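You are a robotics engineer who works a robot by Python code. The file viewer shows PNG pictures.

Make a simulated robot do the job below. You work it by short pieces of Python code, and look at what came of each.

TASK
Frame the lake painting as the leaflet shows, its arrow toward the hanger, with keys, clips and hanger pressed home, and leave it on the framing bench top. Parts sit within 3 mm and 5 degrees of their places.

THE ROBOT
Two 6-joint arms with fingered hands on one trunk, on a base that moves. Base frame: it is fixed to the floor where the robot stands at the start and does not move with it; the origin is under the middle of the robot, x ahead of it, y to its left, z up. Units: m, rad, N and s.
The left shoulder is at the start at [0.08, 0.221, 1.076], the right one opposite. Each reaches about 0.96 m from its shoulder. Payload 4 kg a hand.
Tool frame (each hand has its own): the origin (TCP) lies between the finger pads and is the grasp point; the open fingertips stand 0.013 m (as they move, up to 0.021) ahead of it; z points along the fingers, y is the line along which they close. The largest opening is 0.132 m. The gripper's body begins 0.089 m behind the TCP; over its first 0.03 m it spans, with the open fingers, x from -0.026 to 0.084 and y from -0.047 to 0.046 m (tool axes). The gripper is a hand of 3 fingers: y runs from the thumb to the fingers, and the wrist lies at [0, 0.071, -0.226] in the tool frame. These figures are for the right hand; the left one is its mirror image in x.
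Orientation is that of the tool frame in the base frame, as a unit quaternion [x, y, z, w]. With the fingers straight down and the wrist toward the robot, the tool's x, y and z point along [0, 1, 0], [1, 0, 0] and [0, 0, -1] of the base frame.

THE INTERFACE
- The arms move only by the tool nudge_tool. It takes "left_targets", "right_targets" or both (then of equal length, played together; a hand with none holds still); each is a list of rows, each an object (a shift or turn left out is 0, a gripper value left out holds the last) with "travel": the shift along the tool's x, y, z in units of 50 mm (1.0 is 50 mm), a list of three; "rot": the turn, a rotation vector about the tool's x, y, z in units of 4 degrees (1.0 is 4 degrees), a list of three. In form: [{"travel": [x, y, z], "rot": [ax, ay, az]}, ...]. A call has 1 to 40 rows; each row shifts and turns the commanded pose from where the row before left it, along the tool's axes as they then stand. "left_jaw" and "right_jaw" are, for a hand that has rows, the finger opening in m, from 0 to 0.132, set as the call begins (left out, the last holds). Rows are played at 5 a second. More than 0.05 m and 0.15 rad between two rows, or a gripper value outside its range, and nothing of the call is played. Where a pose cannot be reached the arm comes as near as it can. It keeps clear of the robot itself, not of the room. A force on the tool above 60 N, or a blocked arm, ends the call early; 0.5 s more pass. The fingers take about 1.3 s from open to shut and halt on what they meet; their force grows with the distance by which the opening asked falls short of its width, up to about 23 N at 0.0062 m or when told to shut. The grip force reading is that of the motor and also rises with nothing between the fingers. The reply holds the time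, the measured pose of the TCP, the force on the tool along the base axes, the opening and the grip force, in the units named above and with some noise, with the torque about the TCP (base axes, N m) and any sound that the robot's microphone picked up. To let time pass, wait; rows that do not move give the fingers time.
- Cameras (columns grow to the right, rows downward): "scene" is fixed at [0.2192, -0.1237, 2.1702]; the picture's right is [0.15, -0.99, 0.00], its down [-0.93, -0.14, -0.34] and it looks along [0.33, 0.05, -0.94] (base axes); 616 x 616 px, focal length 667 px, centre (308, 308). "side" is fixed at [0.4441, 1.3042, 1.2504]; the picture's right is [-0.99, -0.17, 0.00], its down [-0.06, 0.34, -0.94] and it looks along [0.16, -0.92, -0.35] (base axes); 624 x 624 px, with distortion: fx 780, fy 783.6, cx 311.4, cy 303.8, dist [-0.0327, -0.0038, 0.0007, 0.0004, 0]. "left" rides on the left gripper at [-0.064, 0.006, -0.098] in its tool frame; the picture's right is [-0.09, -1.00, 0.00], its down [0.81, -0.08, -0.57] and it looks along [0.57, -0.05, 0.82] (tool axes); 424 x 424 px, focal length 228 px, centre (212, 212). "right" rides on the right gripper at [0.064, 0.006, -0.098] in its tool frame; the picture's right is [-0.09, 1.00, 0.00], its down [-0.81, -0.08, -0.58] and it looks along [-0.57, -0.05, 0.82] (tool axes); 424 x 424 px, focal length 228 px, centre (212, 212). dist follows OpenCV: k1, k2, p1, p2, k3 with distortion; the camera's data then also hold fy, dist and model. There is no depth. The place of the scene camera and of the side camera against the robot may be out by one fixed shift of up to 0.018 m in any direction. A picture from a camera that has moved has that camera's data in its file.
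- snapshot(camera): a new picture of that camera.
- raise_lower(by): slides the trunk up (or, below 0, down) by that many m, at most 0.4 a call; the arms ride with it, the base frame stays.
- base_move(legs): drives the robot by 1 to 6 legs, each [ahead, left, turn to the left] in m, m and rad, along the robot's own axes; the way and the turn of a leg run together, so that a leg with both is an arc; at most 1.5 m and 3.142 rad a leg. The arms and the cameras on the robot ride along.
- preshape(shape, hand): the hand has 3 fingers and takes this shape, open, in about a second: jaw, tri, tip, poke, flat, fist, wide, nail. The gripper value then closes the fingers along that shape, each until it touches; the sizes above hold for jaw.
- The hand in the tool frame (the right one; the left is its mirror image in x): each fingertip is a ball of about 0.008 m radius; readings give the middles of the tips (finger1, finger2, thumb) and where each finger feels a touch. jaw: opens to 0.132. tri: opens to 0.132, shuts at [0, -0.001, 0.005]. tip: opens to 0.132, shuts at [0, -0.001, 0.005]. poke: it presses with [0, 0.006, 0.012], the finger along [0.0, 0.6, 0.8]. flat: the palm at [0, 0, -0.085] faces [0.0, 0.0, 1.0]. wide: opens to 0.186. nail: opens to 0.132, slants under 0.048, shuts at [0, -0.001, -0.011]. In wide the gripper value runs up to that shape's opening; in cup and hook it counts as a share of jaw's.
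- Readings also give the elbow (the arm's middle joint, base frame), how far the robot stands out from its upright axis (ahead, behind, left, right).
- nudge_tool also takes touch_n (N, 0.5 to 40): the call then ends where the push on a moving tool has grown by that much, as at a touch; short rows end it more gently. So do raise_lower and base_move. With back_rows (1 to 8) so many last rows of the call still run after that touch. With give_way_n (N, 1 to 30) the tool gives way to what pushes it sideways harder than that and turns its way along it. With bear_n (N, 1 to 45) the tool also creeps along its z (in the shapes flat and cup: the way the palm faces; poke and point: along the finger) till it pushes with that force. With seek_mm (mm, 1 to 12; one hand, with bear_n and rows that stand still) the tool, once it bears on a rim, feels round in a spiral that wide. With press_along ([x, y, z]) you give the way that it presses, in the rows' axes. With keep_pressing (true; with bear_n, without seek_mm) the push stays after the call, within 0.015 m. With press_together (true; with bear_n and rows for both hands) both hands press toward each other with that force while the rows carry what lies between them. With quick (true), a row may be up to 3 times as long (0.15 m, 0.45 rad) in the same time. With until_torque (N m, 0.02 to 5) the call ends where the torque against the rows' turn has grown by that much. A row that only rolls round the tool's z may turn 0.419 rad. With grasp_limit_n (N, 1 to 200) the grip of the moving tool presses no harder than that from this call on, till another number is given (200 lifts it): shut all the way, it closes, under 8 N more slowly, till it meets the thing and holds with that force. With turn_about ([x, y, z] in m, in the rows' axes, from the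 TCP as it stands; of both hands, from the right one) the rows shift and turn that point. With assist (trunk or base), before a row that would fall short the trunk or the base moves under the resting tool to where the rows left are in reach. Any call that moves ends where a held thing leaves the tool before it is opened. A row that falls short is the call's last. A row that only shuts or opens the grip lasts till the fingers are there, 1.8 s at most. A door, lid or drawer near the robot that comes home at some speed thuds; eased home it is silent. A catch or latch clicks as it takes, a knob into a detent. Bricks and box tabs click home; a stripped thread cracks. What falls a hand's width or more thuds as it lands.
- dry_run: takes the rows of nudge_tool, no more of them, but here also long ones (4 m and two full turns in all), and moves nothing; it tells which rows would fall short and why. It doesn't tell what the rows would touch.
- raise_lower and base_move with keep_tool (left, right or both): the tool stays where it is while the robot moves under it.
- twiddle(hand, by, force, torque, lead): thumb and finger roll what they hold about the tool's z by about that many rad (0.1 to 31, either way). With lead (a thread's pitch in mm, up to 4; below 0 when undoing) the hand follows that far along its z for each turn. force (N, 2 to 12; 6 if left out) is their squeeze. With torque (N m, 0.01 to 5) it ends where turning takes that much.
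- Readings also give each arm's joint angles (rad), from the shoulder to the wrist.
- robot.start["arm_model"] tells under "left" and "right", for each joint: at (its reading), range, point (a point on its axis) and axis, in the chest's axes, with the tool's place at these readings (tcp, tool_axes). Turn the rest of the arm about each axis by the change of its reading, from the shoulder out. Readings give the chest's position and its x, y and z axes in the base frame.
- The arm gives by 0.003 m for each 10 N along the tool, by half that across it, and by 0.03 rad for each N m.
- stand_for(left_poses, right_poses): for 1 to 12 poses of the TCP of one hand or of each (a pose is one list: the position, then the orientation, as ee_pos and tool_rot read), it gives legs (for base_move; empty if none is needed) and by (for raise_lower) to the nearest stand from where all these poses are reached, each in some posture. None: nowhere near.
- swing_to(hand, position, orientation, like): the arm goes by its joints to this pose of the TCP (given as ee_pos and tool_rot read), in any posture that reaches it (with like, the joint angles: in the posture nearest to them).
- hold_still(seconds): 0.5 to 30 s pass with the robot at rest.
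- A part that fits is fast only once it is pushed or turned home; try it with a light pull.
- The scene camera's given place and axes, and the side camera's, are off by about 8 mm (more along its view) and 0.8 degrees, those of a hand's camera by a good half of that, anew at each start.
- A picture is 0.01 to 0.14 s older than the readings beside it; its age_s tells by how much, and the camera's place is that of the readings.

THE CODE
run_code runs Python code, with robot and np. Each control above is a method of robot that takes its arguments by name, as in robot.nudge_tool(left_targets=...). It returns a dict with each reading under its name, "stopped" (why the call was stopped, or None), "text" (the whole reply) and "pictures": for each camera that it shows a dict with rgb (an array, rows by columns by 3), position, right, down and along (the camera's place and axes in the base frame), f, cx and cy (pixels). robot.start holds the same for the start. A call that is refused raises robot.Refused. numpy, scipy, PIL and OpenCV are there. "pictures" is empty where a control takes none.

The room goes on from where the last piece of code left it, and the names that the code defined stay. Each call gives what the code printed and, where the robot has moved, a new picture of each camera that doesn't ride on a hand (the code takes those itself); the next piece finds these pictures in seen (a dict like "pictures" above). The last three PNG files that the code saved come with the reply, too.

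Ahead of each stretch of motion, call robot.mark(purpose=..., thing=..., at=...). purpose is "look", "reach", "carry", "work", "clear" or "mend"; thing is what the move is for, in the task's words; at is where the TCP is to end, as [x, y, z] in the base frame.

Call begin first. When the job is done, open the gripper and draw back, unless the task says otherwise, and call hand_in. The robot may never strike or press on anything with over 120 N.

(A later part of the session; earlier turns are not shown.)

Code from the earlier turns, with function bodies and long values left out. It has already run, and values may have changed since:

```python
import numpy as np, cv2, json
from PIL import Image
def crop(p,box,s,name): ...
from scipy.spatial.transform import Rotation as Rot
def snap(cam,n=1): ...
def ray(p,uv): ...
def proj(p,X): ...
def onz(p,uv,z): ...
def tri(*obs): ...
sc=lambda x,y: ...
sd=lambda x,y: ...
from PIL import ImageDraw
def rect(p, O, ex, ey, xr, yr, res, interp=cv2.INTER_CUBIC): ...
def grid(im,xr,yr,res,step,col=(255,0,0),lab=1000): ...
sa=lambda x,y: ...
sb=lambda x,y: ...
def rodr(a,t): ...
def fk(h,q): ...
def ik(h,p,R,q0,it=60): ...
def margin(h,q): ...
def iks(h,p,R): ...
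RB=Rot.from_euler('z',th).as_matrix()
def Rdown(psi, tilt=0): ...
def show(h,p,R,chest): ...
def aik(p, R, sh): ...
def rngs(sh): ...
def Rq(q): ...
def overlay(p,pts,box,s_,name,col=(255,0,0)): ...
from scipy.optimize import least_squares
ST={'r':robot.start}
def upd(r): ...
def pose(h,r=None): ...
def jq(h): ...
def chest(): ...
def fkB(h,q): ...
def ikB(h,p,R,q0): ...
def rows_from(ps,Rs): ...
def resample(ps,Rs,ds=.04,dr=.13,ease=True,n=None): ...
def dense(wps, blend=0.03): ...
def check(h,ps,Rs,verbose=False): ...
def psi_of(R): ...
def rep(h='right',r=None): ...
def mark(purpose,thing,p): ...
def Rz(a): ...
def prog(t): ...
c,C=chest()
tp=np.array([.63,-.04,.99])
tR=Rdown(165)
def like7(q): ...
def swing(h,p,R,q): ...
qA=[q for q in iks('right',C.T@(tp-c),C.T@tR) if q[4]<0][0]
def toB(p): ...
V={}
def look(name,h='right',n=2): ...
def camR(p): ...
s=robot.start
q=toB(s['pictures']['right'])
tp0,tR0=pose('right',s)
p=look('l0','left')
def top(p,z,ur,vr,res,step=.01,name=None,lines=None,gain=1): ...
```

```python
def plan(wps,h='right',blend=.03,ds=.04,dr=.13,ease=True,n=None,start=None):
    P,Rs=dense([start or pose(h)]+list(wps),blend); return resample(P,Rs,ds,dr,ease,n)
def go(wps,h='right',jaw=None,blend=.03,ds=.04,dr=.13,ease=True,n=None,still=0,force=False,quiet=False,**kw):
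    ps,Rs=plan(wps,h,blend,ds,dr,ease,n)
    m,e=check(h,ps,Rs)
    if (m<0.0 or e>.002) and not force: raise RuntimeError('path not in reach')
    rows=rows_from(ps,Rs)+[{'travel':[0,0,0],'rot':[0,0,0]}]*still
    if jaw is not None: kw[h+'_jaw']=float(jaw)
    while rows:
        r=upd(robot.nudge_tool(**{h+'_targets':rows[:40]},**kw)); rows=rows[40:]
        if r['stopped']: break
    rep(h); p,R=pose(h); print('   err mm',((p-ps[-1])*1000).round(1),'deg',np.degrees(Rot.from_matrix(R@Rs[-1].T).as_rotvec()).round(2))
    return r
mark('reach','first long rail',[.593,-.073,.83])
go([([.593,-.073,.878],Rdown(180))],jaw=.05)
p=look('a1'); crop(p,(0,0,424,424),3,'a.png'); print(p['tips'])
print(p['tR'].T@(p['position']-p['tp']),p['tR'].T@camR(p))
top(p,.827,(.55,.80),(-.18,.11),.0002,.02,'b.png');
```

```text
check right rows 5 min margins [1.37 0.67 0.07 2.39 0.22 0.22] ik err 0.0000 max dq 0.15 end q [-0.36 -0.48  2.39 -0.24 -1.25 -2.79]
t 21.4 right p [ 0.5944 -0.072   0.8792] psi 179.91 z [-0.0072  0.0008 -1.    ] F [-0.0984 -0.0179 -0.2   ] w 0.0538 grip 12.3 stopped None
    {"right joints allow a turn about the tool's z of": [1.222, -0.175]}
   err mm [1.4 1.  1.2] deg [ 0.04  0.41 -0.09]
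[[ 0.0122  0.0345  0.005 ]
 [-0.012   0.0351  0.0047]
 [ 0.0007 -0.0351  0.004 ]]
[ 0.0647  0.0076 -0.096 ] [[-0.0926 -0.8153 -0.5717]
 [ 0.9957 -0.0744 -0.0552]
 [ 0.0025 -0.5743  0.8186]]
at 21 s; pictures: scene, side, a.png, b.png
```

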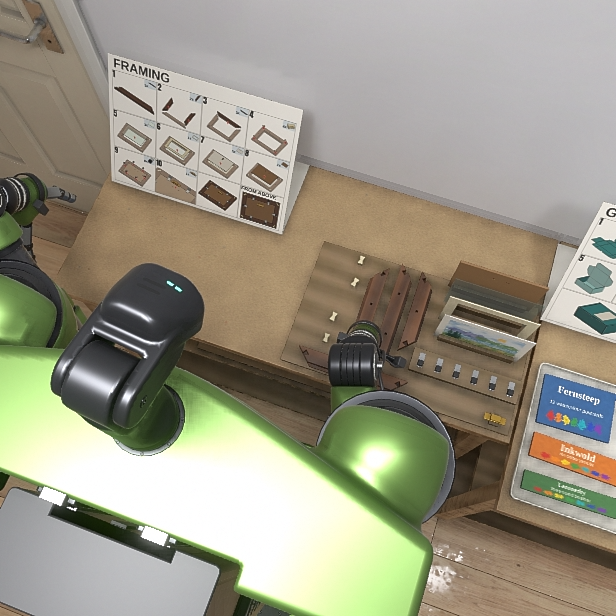

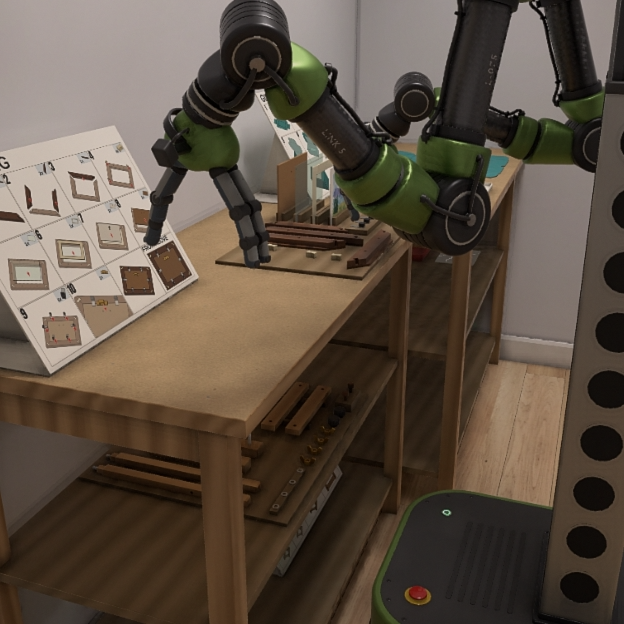

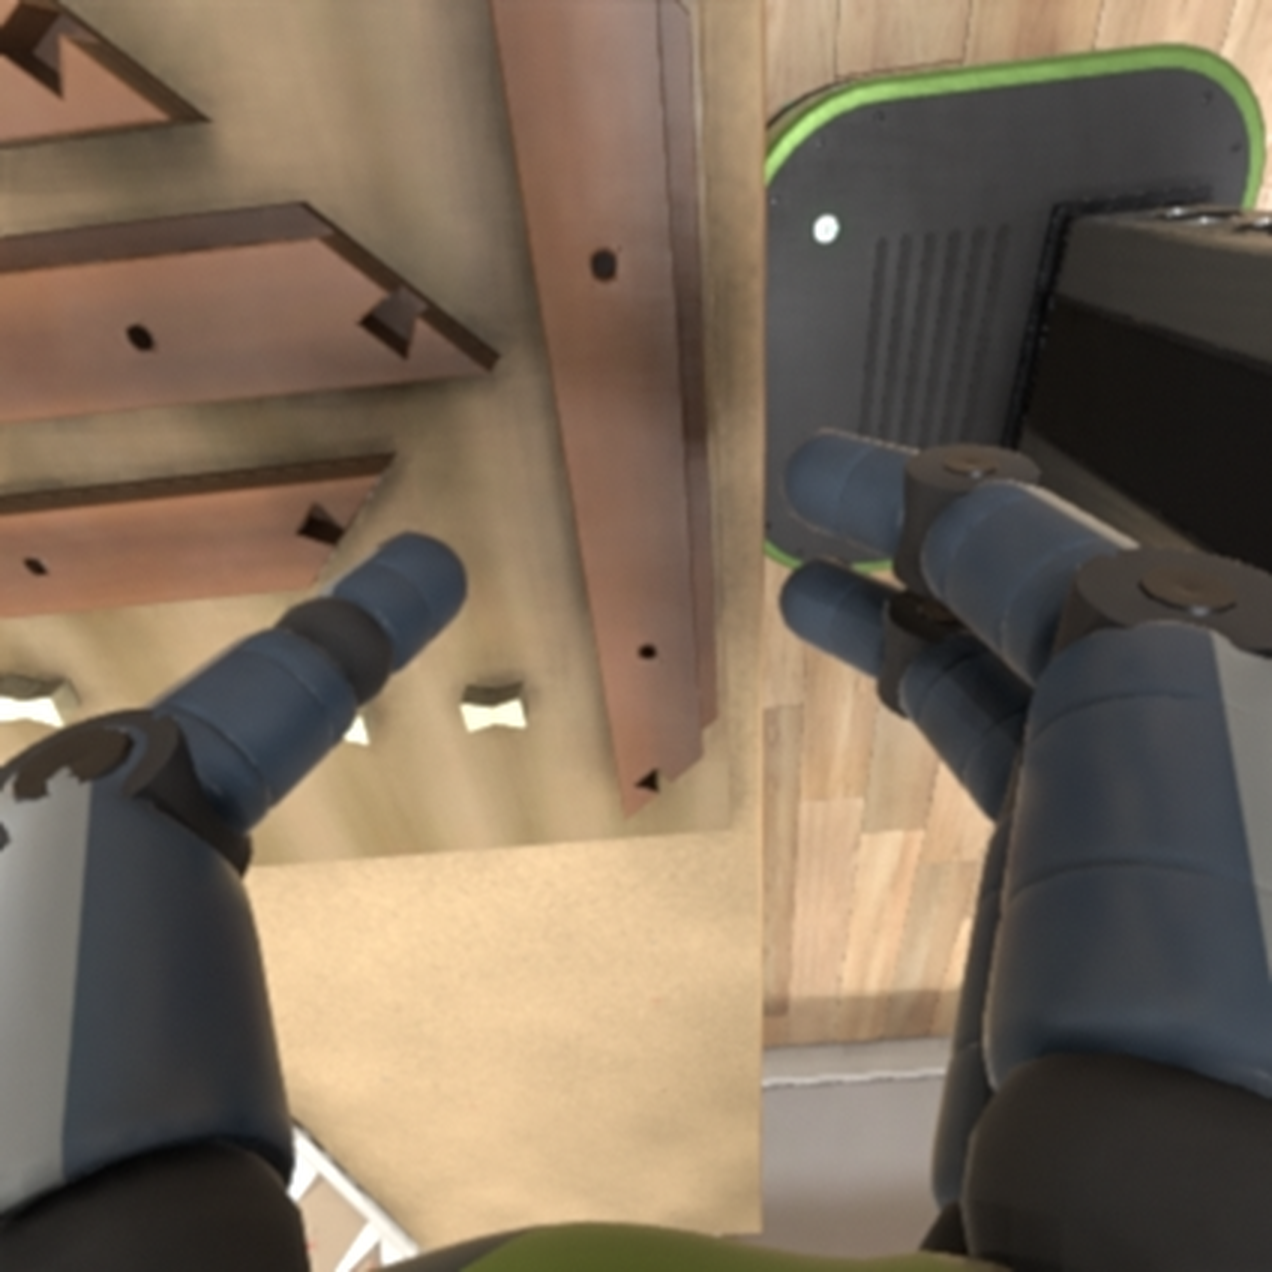

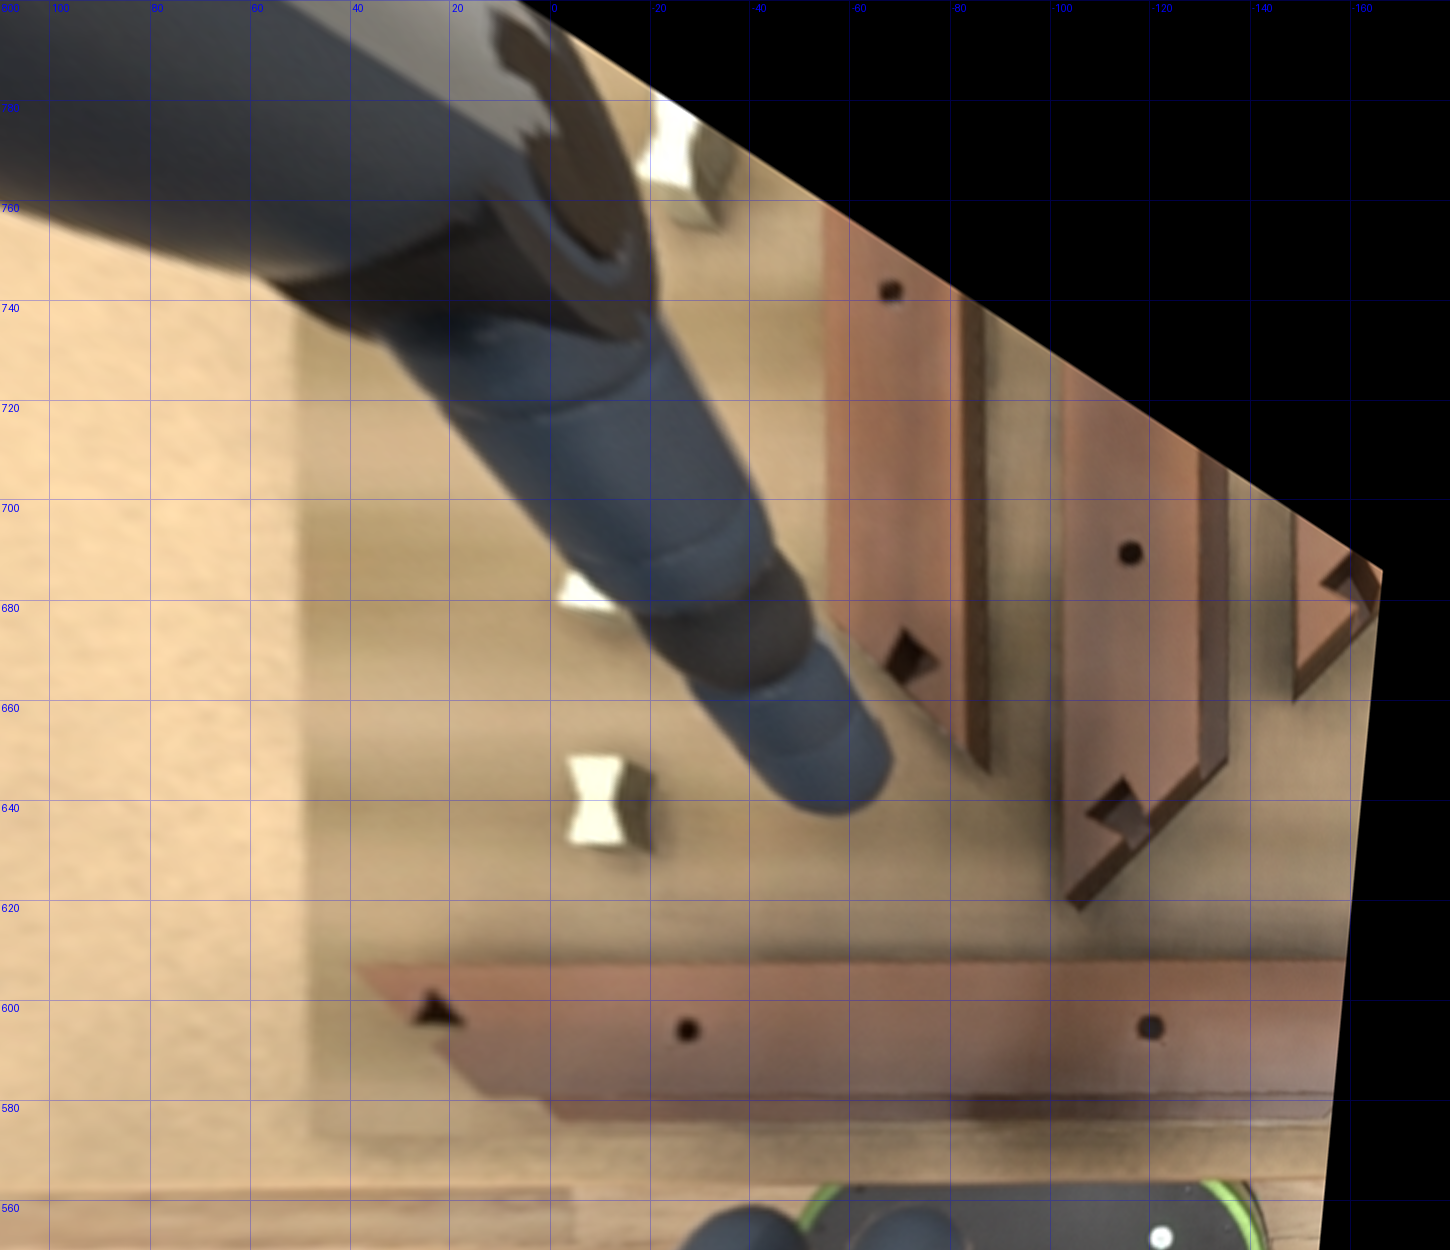

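```python
for i in range(4):
    r=upd(robot.hold_still(seconds=.5)); p,R=pose('right'); q=toB(robot.snapshot(camera='right')['pictures']['right'])
    pf,Rf=fkB('right',jq('right'))
    print(r['time'],p,np.degrees(Rot.from_matrix(R@Rdown(180).T).as_rotvec()).round(2),'cam',q['position'],q['along'],q['right'],'fk',pf,r['right_width'],r['right_finger_force'],r['chest position'])
print(V['a1']['position'],V['a1']['along'],V['a1']['right']); print(r['right_fingertips'])
```

```text
21.9 [ 0.5942 -0.0716  0.8791] [ 0.04  0.41 -0.09] cam [ 0.5872 -0.1364  0.975 ] [ 0.0506  0.5718 -0.8189] [-0.9955  0.0944  0.0044] fk [ 0.5909 -0.0711  0.8795] 0.0491 0.1 [0.2705, 0.0331, 1.3756]
22.4 [ 0.5943 -0.0716  0.8791] [ 0.04  0.41 -0.09] cam [ 0.5871 -0.1363  0.9751] [ 0.0507  0.5718 -0.8189] [-0.9955  0.0945  0.0042] fk [ 0.5911 -0.0716  0.8796] 0.0501 0.1 [0.2705, 0.0331, 1.3756]
22.9 [ 0.5943 -0.0716  0.8792] [ 0.04  0.41 -0.09] cam [ 0.5872 -0.1363  0.9751] [ 0.0508  0.5718 -0.8189] [-0.9955  0.0945  0.0042] fk [ 0.5911 -0.0716  0.8796] 0.0501 0.0 [0.2705, 0.0331, 1.3756]
23.4 [ 0.5943 -0.0716  0.8792] [ 0.04  0.41 -0.09] cam [ 0.5871 -0.1363  0.9751] [ 0.0508  0.5718 -0.8189] [-0.9955  0.0945  0.0042] fk [ 0.5911 -0.0716  0.8796] 0.0501 0.1 [0.2705, 0.0331, 1.3756]
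[ 0.5874 -0.1368  0.9752] [ 0.0502  0.5722 -0.8186] [-0.9956  0.0942  0.0048]
[[0.0119, 0.033, 0.005], [-0.0123, 0.0337, 0.0052], [0.0001, -0.0344, 0.0038]]
at 23 s; pictures: scene, side
```

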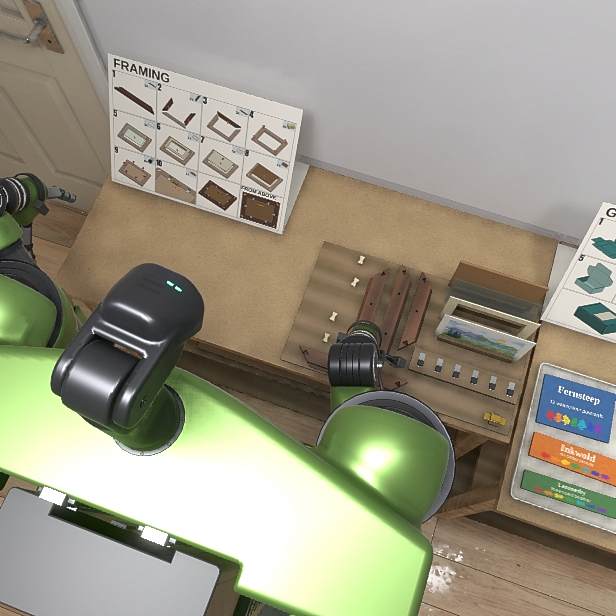

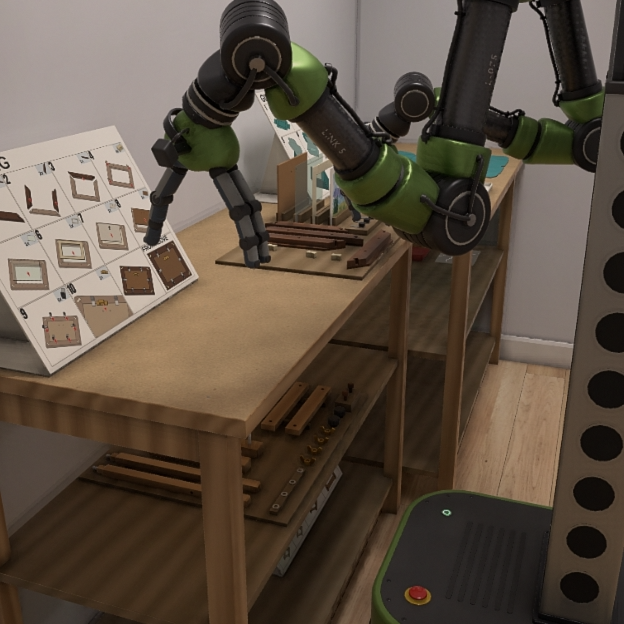

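```python
p=look('a1',n=4)
a=top(p,.827,(.61,.70),(-.17,-.05),.0001,.005,'a.png',gain=1.4)
crop(p,(120,130,320,260),7,'b.png')
crop(p,(0,0,180,140),8,'c.png')
```

```text
at 23 s; pictures: a.png, b.png, c.png
```

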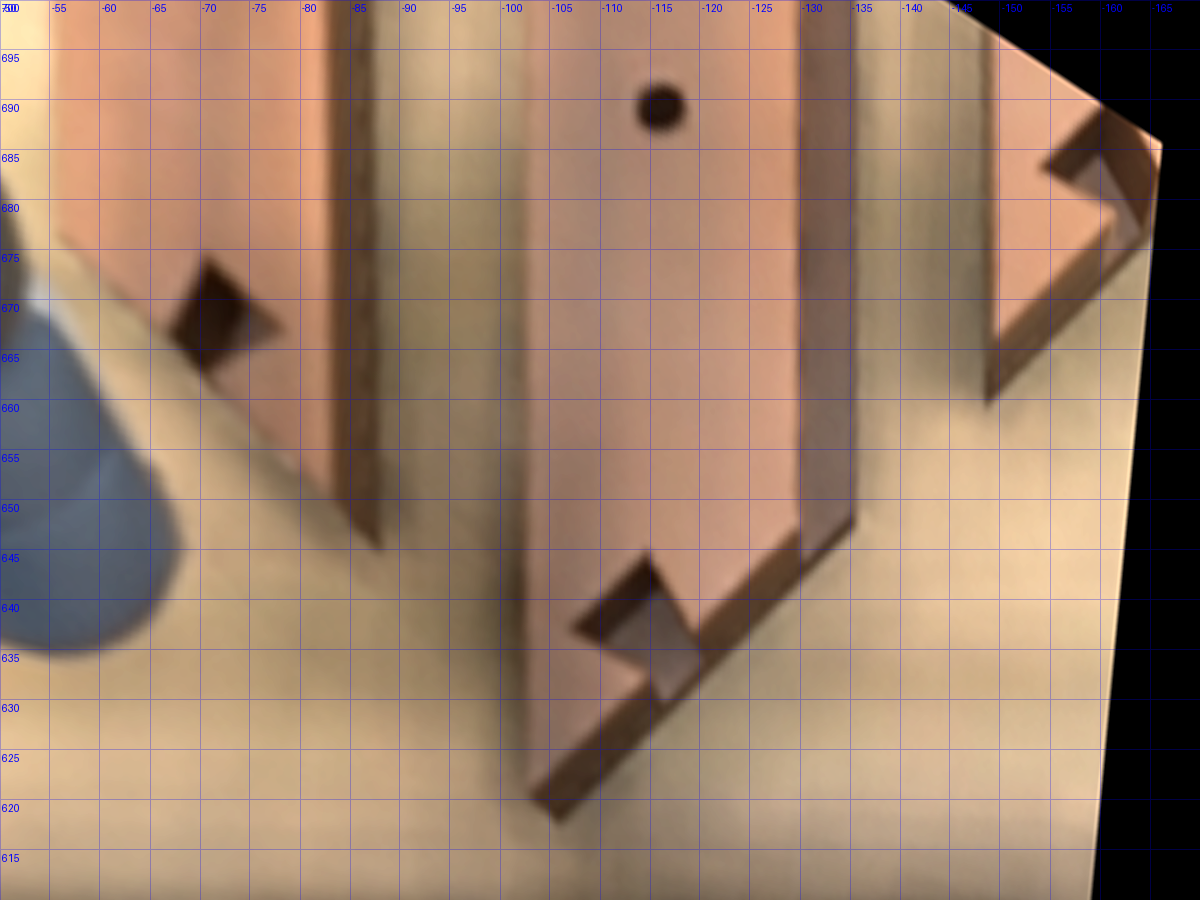

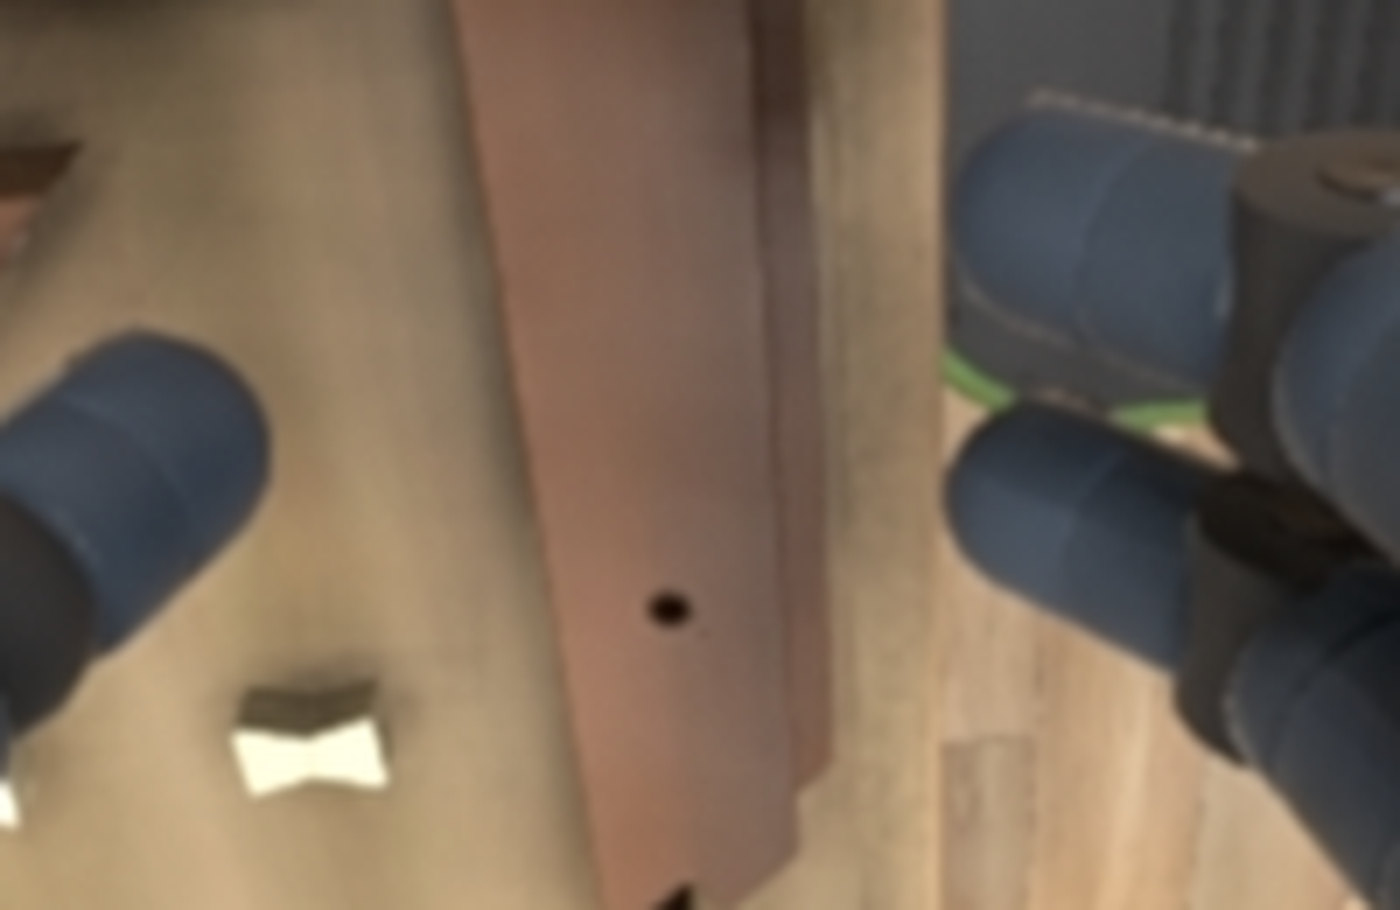

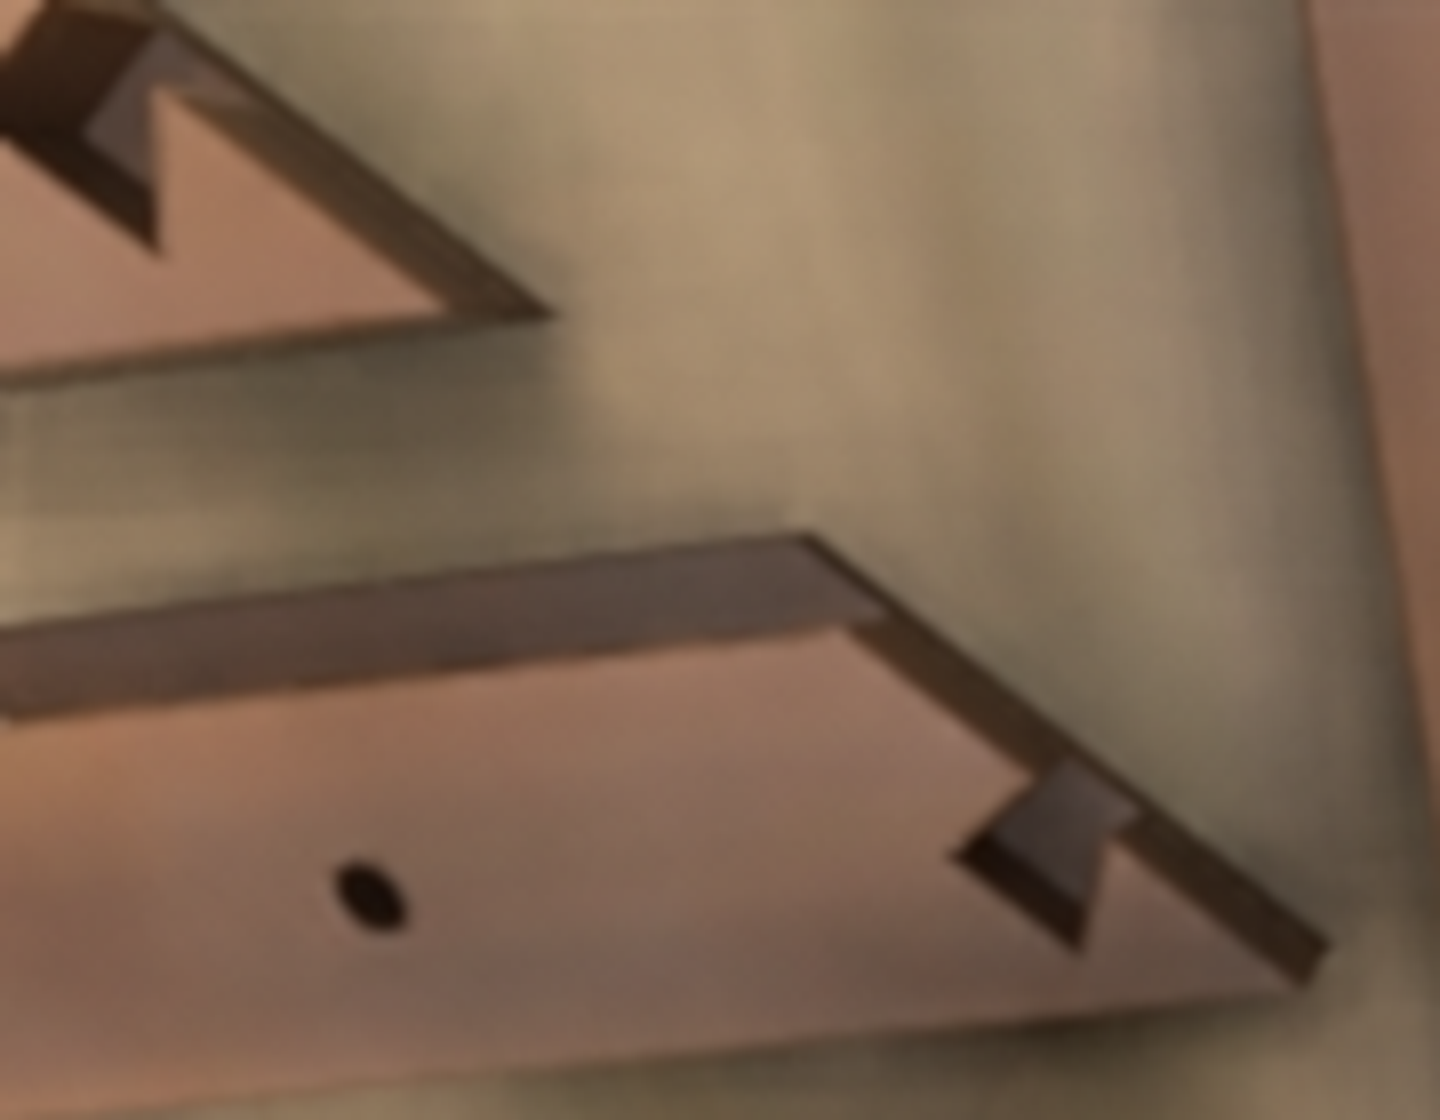

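```python
from scipy.ndimage import map_coordinates, gaussian_filter1d
def samp(img,uv):
    return np.stack([map_coordinates(img[...,c],[uv[...,1]-.5,uv[...,0]-.5],order=3,prefilter=False,mode='nearest') for c in range(3)],-1)
def prep(p):
    if 'imf' not in p:
        from scipy.ndimage import spline_filter
        p['imf']=np.stack([spline_filter(p['rgb'][...,c].astype(float),3) for c in range(3)],-1)
    return p['imf']
def edge_search(p,uv,n,rad,tan=1.0):
    s=np.arange(-rad-1.5,rad+1.51,.25); t=np.stack([-n[:,1],n[:,0]],1)
    pr=np.mean([samp(prep(p),uv[:,None]+s[None,:,None]*n[:,None]+k*t[:,None]) for k in (-tan,0,tan)],0)
    g=np.linalg.norm(gaussian_filter1d(pr,2,axis=1,order=1,mode='nearest'),axis=2)*4
    pk=np.zeros_like(g,bool); pk[:,1:-1]=(g[:,1:-1]>=g[:,:-2])&(g[:,1:-1]>g[:,2:]); pk[:,np.abs(s)>rad]=False
    sc_=np.where(pk,g*np.exp(-.5*(s/(rad*.7))**2),0); i=np.clip(sc_.argmax(1),1,len(s)-2); k=np.arange(len(uv))
    a,b,c=g[k,i-1],g[k,i],g[k,i+1]; off=s[i]+.25*np.clip(.5*(a-c)/(a-2*b+c-1e-9),-1,1)
    return uv+off[:,None]*n, np.where(sc_.max(1)>0,b,0)
def cam(pos,R,f=227.9): return dict(position=pos,right=R[:,0],down=R[:,1],along=R[:,2],f=f,cx=212.,cy=212.)
M0={'right':(np.array([.0636,.006,-.0975]),Rot.from_matrix([[-0.0928,-0.8144,-0.5728],[0.9957,-0.0758,-0.0535],[0.0001,-0.5753,0.8179]]).as_matrix()),
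    'left':(np.array([-.0636,.006,-.0975]),Rot.from_matrix([[-0.093,0.8146,0.5725],[-0.9957,-0.0754,-0.0544],[-0.0012,-0.5751,0.8181]]).as_matrix())}
def mount(h,x): return M0[h][0]+x[:3], Rot.from_rotvec(x[3:6]).as_matrix()@M0[h][1]
def tip_arc(cm,c,rad,shaft,span=70,n=15):
    d=c-cm['position'];D=np.linalg.norm(d);d/=D
    e1=-(shaft-d*(shaft@d));e1/=np.linalg.norm(e1);e2=np.cross(d,e1)
    a=np.radians(np.linspace(-span,span,n))[:,None]; e=np.cos(a)*e1+np.sin(a)*e2
    r=rad/np.sqrt(1-(rad/D)**2); uv=proj(cm,c+r*e); nn=proj(cm,c+r*1.05*e)-uv
    return uv,nn/np.linalg.norm(nn,axis=1)[:,None]
def draw(p,box,s_,name,pts=(),lines=(),gain=1):
    im=Image.fromarray(np.clip(p['rgb']*float(gain),0,255).astype(np.uint8)).crop(box); im=im.resize((int(im.width*s_),int(im.height*s_)),Image.BICUBIC); d=ImageDraw.Draw(im)
    for uv,col in pts:
        for x,y in (np.atleast_2d(uv)-box[:2])*s_: d.ellipse([x-1,y-1,x+1,y+1],fill=col)
    for uv,col in lines: d.line([tuple(x) for x in (np.array(uv)-box[:2])*s_],fill=col)
    if name: im.save(name)
    return im
cm=cam(*mount('right',np.zeros(6)))
for nm,f in (('a0','a.png'),('a1','b.png')):
    p=V[nm]; pts=[(tip_arc(cm,c.copy(),.008,np.array([0,np.sign(c[1])*.4,-.9]),180,60)[0],(0,255,0)) for c in p['tips']]
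    draw(p,(20,120,404,240),4,f,pts,gain=1.5)
```

```text
at 23 s; pictures: a.png, b.png
```

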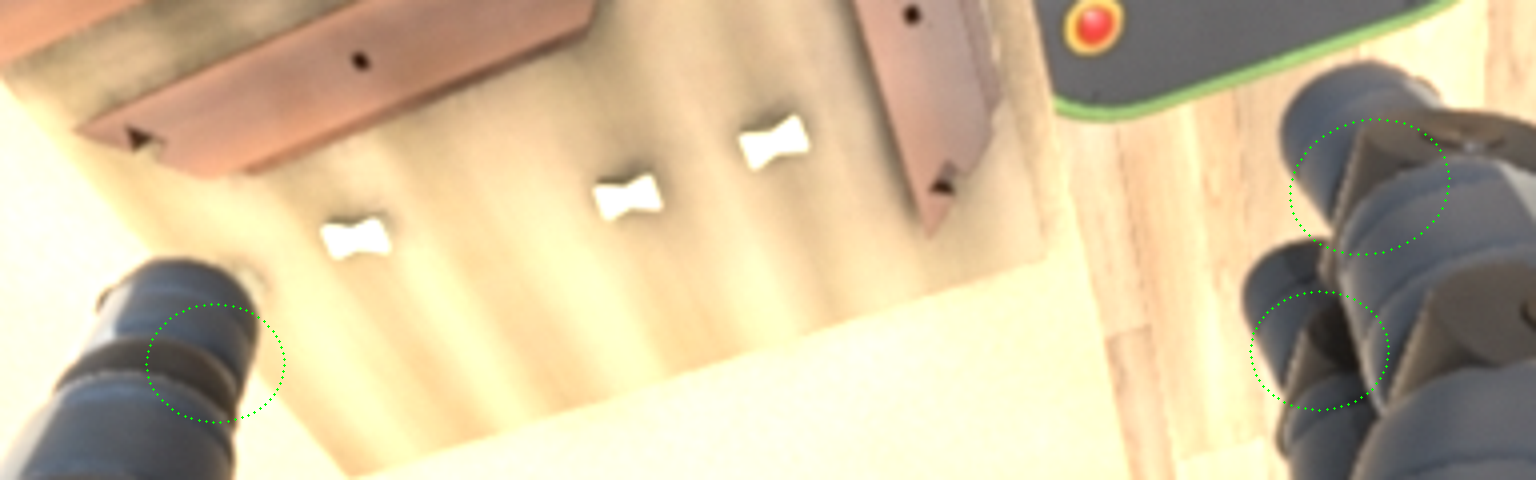

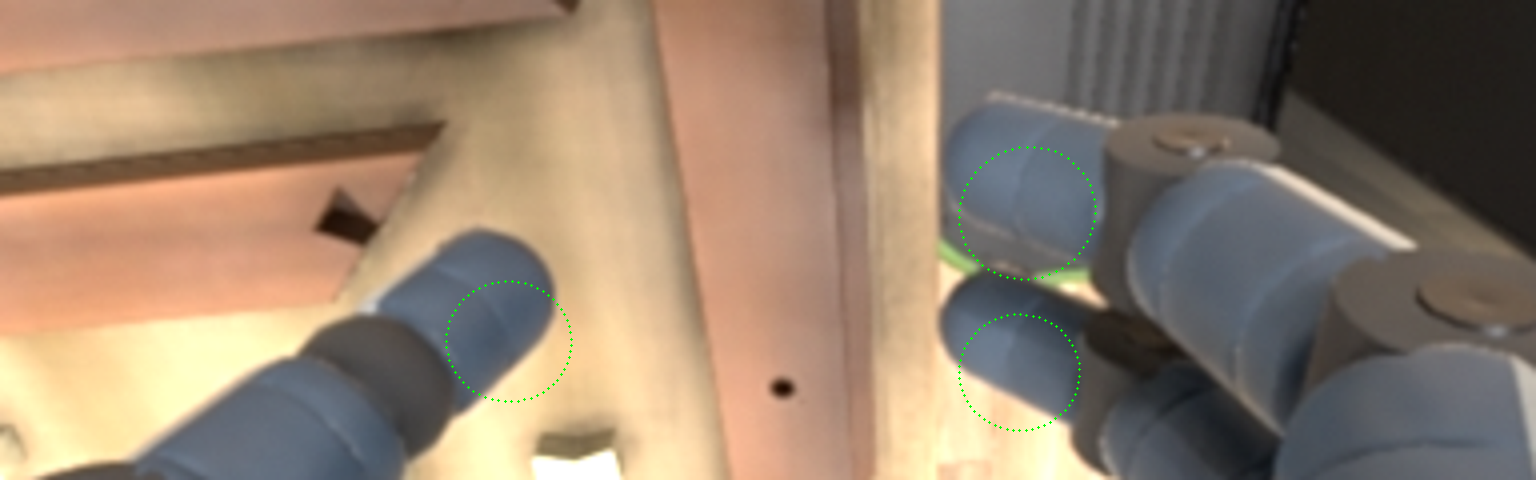

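```python
G=dict(Ll=.240,Ls=.190,W=.028,H=.018,lw=.008,hl=.005,yh=.014,hs=.048,hr=.0025,ys=.0148,sa=.0033,sb=.0055,sd=.0093,sz=.012,
       kl=.009,ka=.0032,kb=.0053,kh=.012,tipr=.008,zt=.803)
def prism(poly,z0,z1):
    n=len(poly); V_=[(x,y,z1) for x,y in poly]+[(x,y,z0) for x,y in poly]
    return V_
def circle(cx,cy,z,r,n=12): return [(cx+r*np.cos(a),cy+r*np.sin(a),z) for a in np.arange(n)*2*np.pi/n]
def rail_geo(g,long):
    # origin: middle of outer edge, bottom; x along, y inward, z up. returns vertices, edges, faces
    L=(g['Ll'] if long else g['Ls'])/2;W=g['W'];H=g['H'];q=2**-.5
    def end(s):
        m=np.array([-s*q,q]);n=np.array([-s*q,-q]);c=np.array([s*(L-g['ys']),g['ys']])
        return [np.array([s*L,0]),c-m*g['sa'],c-m*g['sb']+n*g['sd'],c+m*g['sb']+n*g['sd'],c+m*g['sa'],np.array([s*(L-W),W])]
    poly=end(1)+end(-1)[::-1]
    Vv=[(x,y,H) for x,y in poly]; E=[(i,(i+1)%12) for i in range(12)]; F=[list(range(12))]
    Y=W+g['lw']
    Vv+=[(L,0,0),(L-Y,Y,0),(-L+Y,Y,0),(-L,0,0),(L-W,W,g['hl']),(L-Y,Y,g['hl']),(-L+Y,Y,g['hl']),(-L+W,W,g['hl'])] #12..19
    E+=[(12,13),(14,15),(15,12),(16,17),(17,18),(18,19),(19,16),(0,12),(11,15),(5,16),(6,19),(13,14)]
    Vv+=[(poly[i][0],poly[i][1],H-g['sz']) for i in (1,2,3,4,7,8,9,10)] #20..27
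    E+=[(20,21),(21,22),(22,23),(23,20),(24,25),(25,26),(26,27),(27,24)]
    F+=[[0,11,15,12],[5,6,19,16],[16,17,18,19],[17,18,14,13],[0,1,20,23,4,5,16,17,13,12],[11,10,27,24,7,6,19,18,14,15],
        [1,2,21,20],[2,3,22,21],[3,4,23,22],[7,8,25,24],[8,9,26,25],[9,10,27,26],[20,21,22,23],[24,25,26,27]]
    for x in ((-g['hs'],g['hs']) if long else (0,)):
        k=len(Vv);Vv+=circle(x,g['yh'],H,g['hr']/np.cos(np.pi/12));E+=[(k+i,k+(i+1)%12) for i in range(12)]
    return np.array(Vv,float),E,F
def key_geo(g):
    l,a,b,h=g['kl'],g['ka'],g['kb'],g['kh']
    poly=[(l,-b),(l,b),(0,a),(-l,b),(-l,-b),(0,-a)]
    Vv=prism(poly,0,h);E=[(i,(i+1)%6) for i in range(6)]
    F=[list(range(6))]+[[i,(i+1)%6,6+(i+1)%6,6+i] for i in range(6)]
    return np.array(Vv,float),E,F
GEO={'L':lambda g:rail_geo(g,True),'S':lambda g:rail_geo(g,False),'K':key_geo}
def occluded(o,X,faces):
    occ=np.zeros(len(X),bool);D=X-o;dl=np.linalg.norm(D,axis=1)
    for P in faces:
        n=np.sum(np.cross(P,np.roll(P,-1,0)),0);n/=np.linalg.norm(n)+1e-15
        den=D@n;t=((P[0]-o)@n)/np.where(np.abs(den)<1e-9,1e-9,den);k=np.where((t>0)&((1-t)*dl>.0006)&~occ)[0]
        if not len(k): continue
        Y=o+D[k]*t[k,None];ax=[i for i in range(3) if i!=np.abs(n).argmax()]
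        x,y=Y[:,ax[0]],Y[:,ax[1]];ins=np.zeros(len(k),bool);A=P[:,ax];Bq=np.roll(A,-1,0)
        for (x1,y1),(x2,y2) in zip(A,Bq): ins^=((y1>y)!=(y2>y))&(x<(x2-x1)*(y-y1)/(y2-y1+1e-15)+x1)
        occ[k[ins]]=True
    return occ
def fmask(p):
    if 'fm' not in p:
        im=cv2.GaussianBlur(p['rgb'].astype(np.float32),(0,0),1); m=((im[...,2]>im[...,0]*.86)&(im.max(2)<150)).astype(np.uint8)
        m=cv2.morphologyEx(m,cv2.MORPH_OPEN,np.ones((5,5),np.uint8)); m=cv2.morphologyEx(m,cv2.MORPH_CLOSE,cv2.getStructuringElement(2,(17,17)))
        n,lab=cv2.connectedComponents(m); keep=set(lab[260:400,:15].ravel())|set(lab[260:400,-15:].ravel()); keep.discard(0)
        p['fm']=cv2.dilate(np.isin(lab,list(keep)).astype(np.uint8),np.ones((7,7),np.uint8))>0
    return p['fm']
def measure(p,cm,objs,rad,step=3,gmin=2.5,sep=3.0):
    # objs: name->(world vertices,E,F). returns per object (i,j,t,m,n,w)
    faces=[Vw[f] for Vw,E,F in objs.values() for f in F]; S=[]
    for k,(nm,(Vw,E,F)) in enumerate(objs.items()):
        zz=(Vw-cm['position'])@cm['along']; uv=proj(cm,Vw)
        for e,(i,j) in enumerate(E):
            if zz[i]<.02 or zz[j]<.02: continue
            d=uv[j]-uv[i];l=np.linalg.norm(d)
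            if l<.5: continue
            small=np.linalg.norm(Vw[i]-Vw[j])<.002
            if l<4 and not small: continue
            n=min(120,max(1,int((l-3)/step)+1)); s=np.array([.5]) if n==1 else np.linspace(2/l,1-2/l,n)
            t=s*zz[i]/(s*zz[i]+(1-s)*zz[j])
            for tt in t: S.append((k,i,j,tt,*(Vw[i]*(1-tt)+Vw[j]*tt),-d[1]/l,d[0]/l,small,e))
    if not S: return {}
    S=np.array(S,float);uv=np.atleast_2d(proj(cm,S[:,4:7]));ok=(uv>4).all(1)&(uv<420).all(1);S=S[ok];uv=uv[ok]
    ok=~fmask(p)[uv[:,1].astype(int),uv[:,0].astype(int)]&~occluded(cm['position'],S[:,4:7],faces);S=S[ok];uv=uv[ok]
    if not len(S): return {}
    n=S[:,7:9]
    if sep:
        dd=uv[None]-uv[:,None];dn=np.abs((dd*n[:,None]).sum(2));dt=np.abs(dd[...,0]*n[:,None,1]-dd[...,1]*n[:,None,0])
        par=np.abs(n@n.T)>.9;oth=((S[:,0][:,None]!=S[:,0])|(S[:,10][:,None]!=S[:,10]))&(S[:,9][:,None]==0)
        ok=~((dn<sep)&(dt<step*.6)&par&oth).any(1);S=S[ok];uv=uv[ok];n=n[ok]
    m,g=edge_search(p,uv,n,rad,.7);w=np.clip(g/12,0,1)*(g>gmin)*np.where(S[:,9]>0,.6,1);out={}
    for k,nm in enumerate(objs):
        s=(S[:,0]==k)&(w>0)
        if s.any(): out[nm]=(S[s,1].astype(int),S[s,2].astype(int),S[s,3][:,None],m[s],n[s],w[s])
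    return out
def eres(cm,Vw,M):
    i,j,t,m,n,w=M; return ((np.atleast_2d(proj(cm,Vw[i]*(1-t)+Vw[j]*t))-m)*n).sum(1)*w
def tipmeas(p,cm,rad,which=(0,1,2),span=65):
    out=[]
    for k in which:
        c=p['tips'][k]; lean=np.interp(abs(c[1]),[.008,.035,.075],[.8,.6,-.05])
        uv,n=tip_arc(cm,c,G['tipr'],np.array([0,np.sign(c[1])*lean,-np.sqrt(1-lean**2)]),span)
        m,g=edge_search(p,uv,n,rad); out.append((c,m[g>5]))
    return out
def tipres(cm,TM,r):
    o=[]
    for c,m in TM:
        d=np.c_[(m-212)/cm['f'],np.ones(len(m))]@np.stack([cm['right'],cm['down'],cm['along']]);d/=np.linalg.norm(d,axis=1)[:,None]
        e=c-cm['position'];D=np.linalg.norm(e);o.append((np.arccos(d@e/D)-np.arcsin(r/D))*cm['f'])
    return np.concatenate(o)
x=np.r_[-.006,.002,-.003,0,0,0,.008]
for rad in (6,3,2):
    cm=cam(*mount('right',x)); TM=tipmeas(V['a0'],cm,rad)+tipmeas(V['a1'],cm,rad)
    s=least_squares(lambda x:np.r_[tipres(cam(*mount('right',x)),TM,x[6]),x[3:6]/.008*.5],x,loss='soft_l1',f_scale=.5,x_scale=.001);x=s.x;print(x,np.std(s.fun))
cm=cam(*mount('right',x))
for nm,f in (('a0','a.png'),('a1','b.png')):
    p=V[nm]; pts=[(tip_arc(cm,c.copy(),x[6],np.array([0,np.sign(c[1])*.4,-.9]),180,60)[0],(0,255,0)) for c in p['tips']]+[(m,(255,0,0)) for c,m in tipmeas(p,cm,2)]
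    draw(p,(20,120,404,240),4,f,pts,gain=1.5)
MX={'right':x[:6].copy()}
```

```text
[-0.0045  0.0012  0.0009 -0.006  -0.0207  0.0004  0.0089] 0.908186735278633
[-0.0042  0.0001  0.0003 -0.012  -0.0218 -0.0035  0.0086] 0.737278504527226
[-0.0049 -0.001  -0.0003 -0.0185 -0.0149 -0.0062  0.0084] 0.6648693690941984
at 23 s; pictures: a.png, b.png
```

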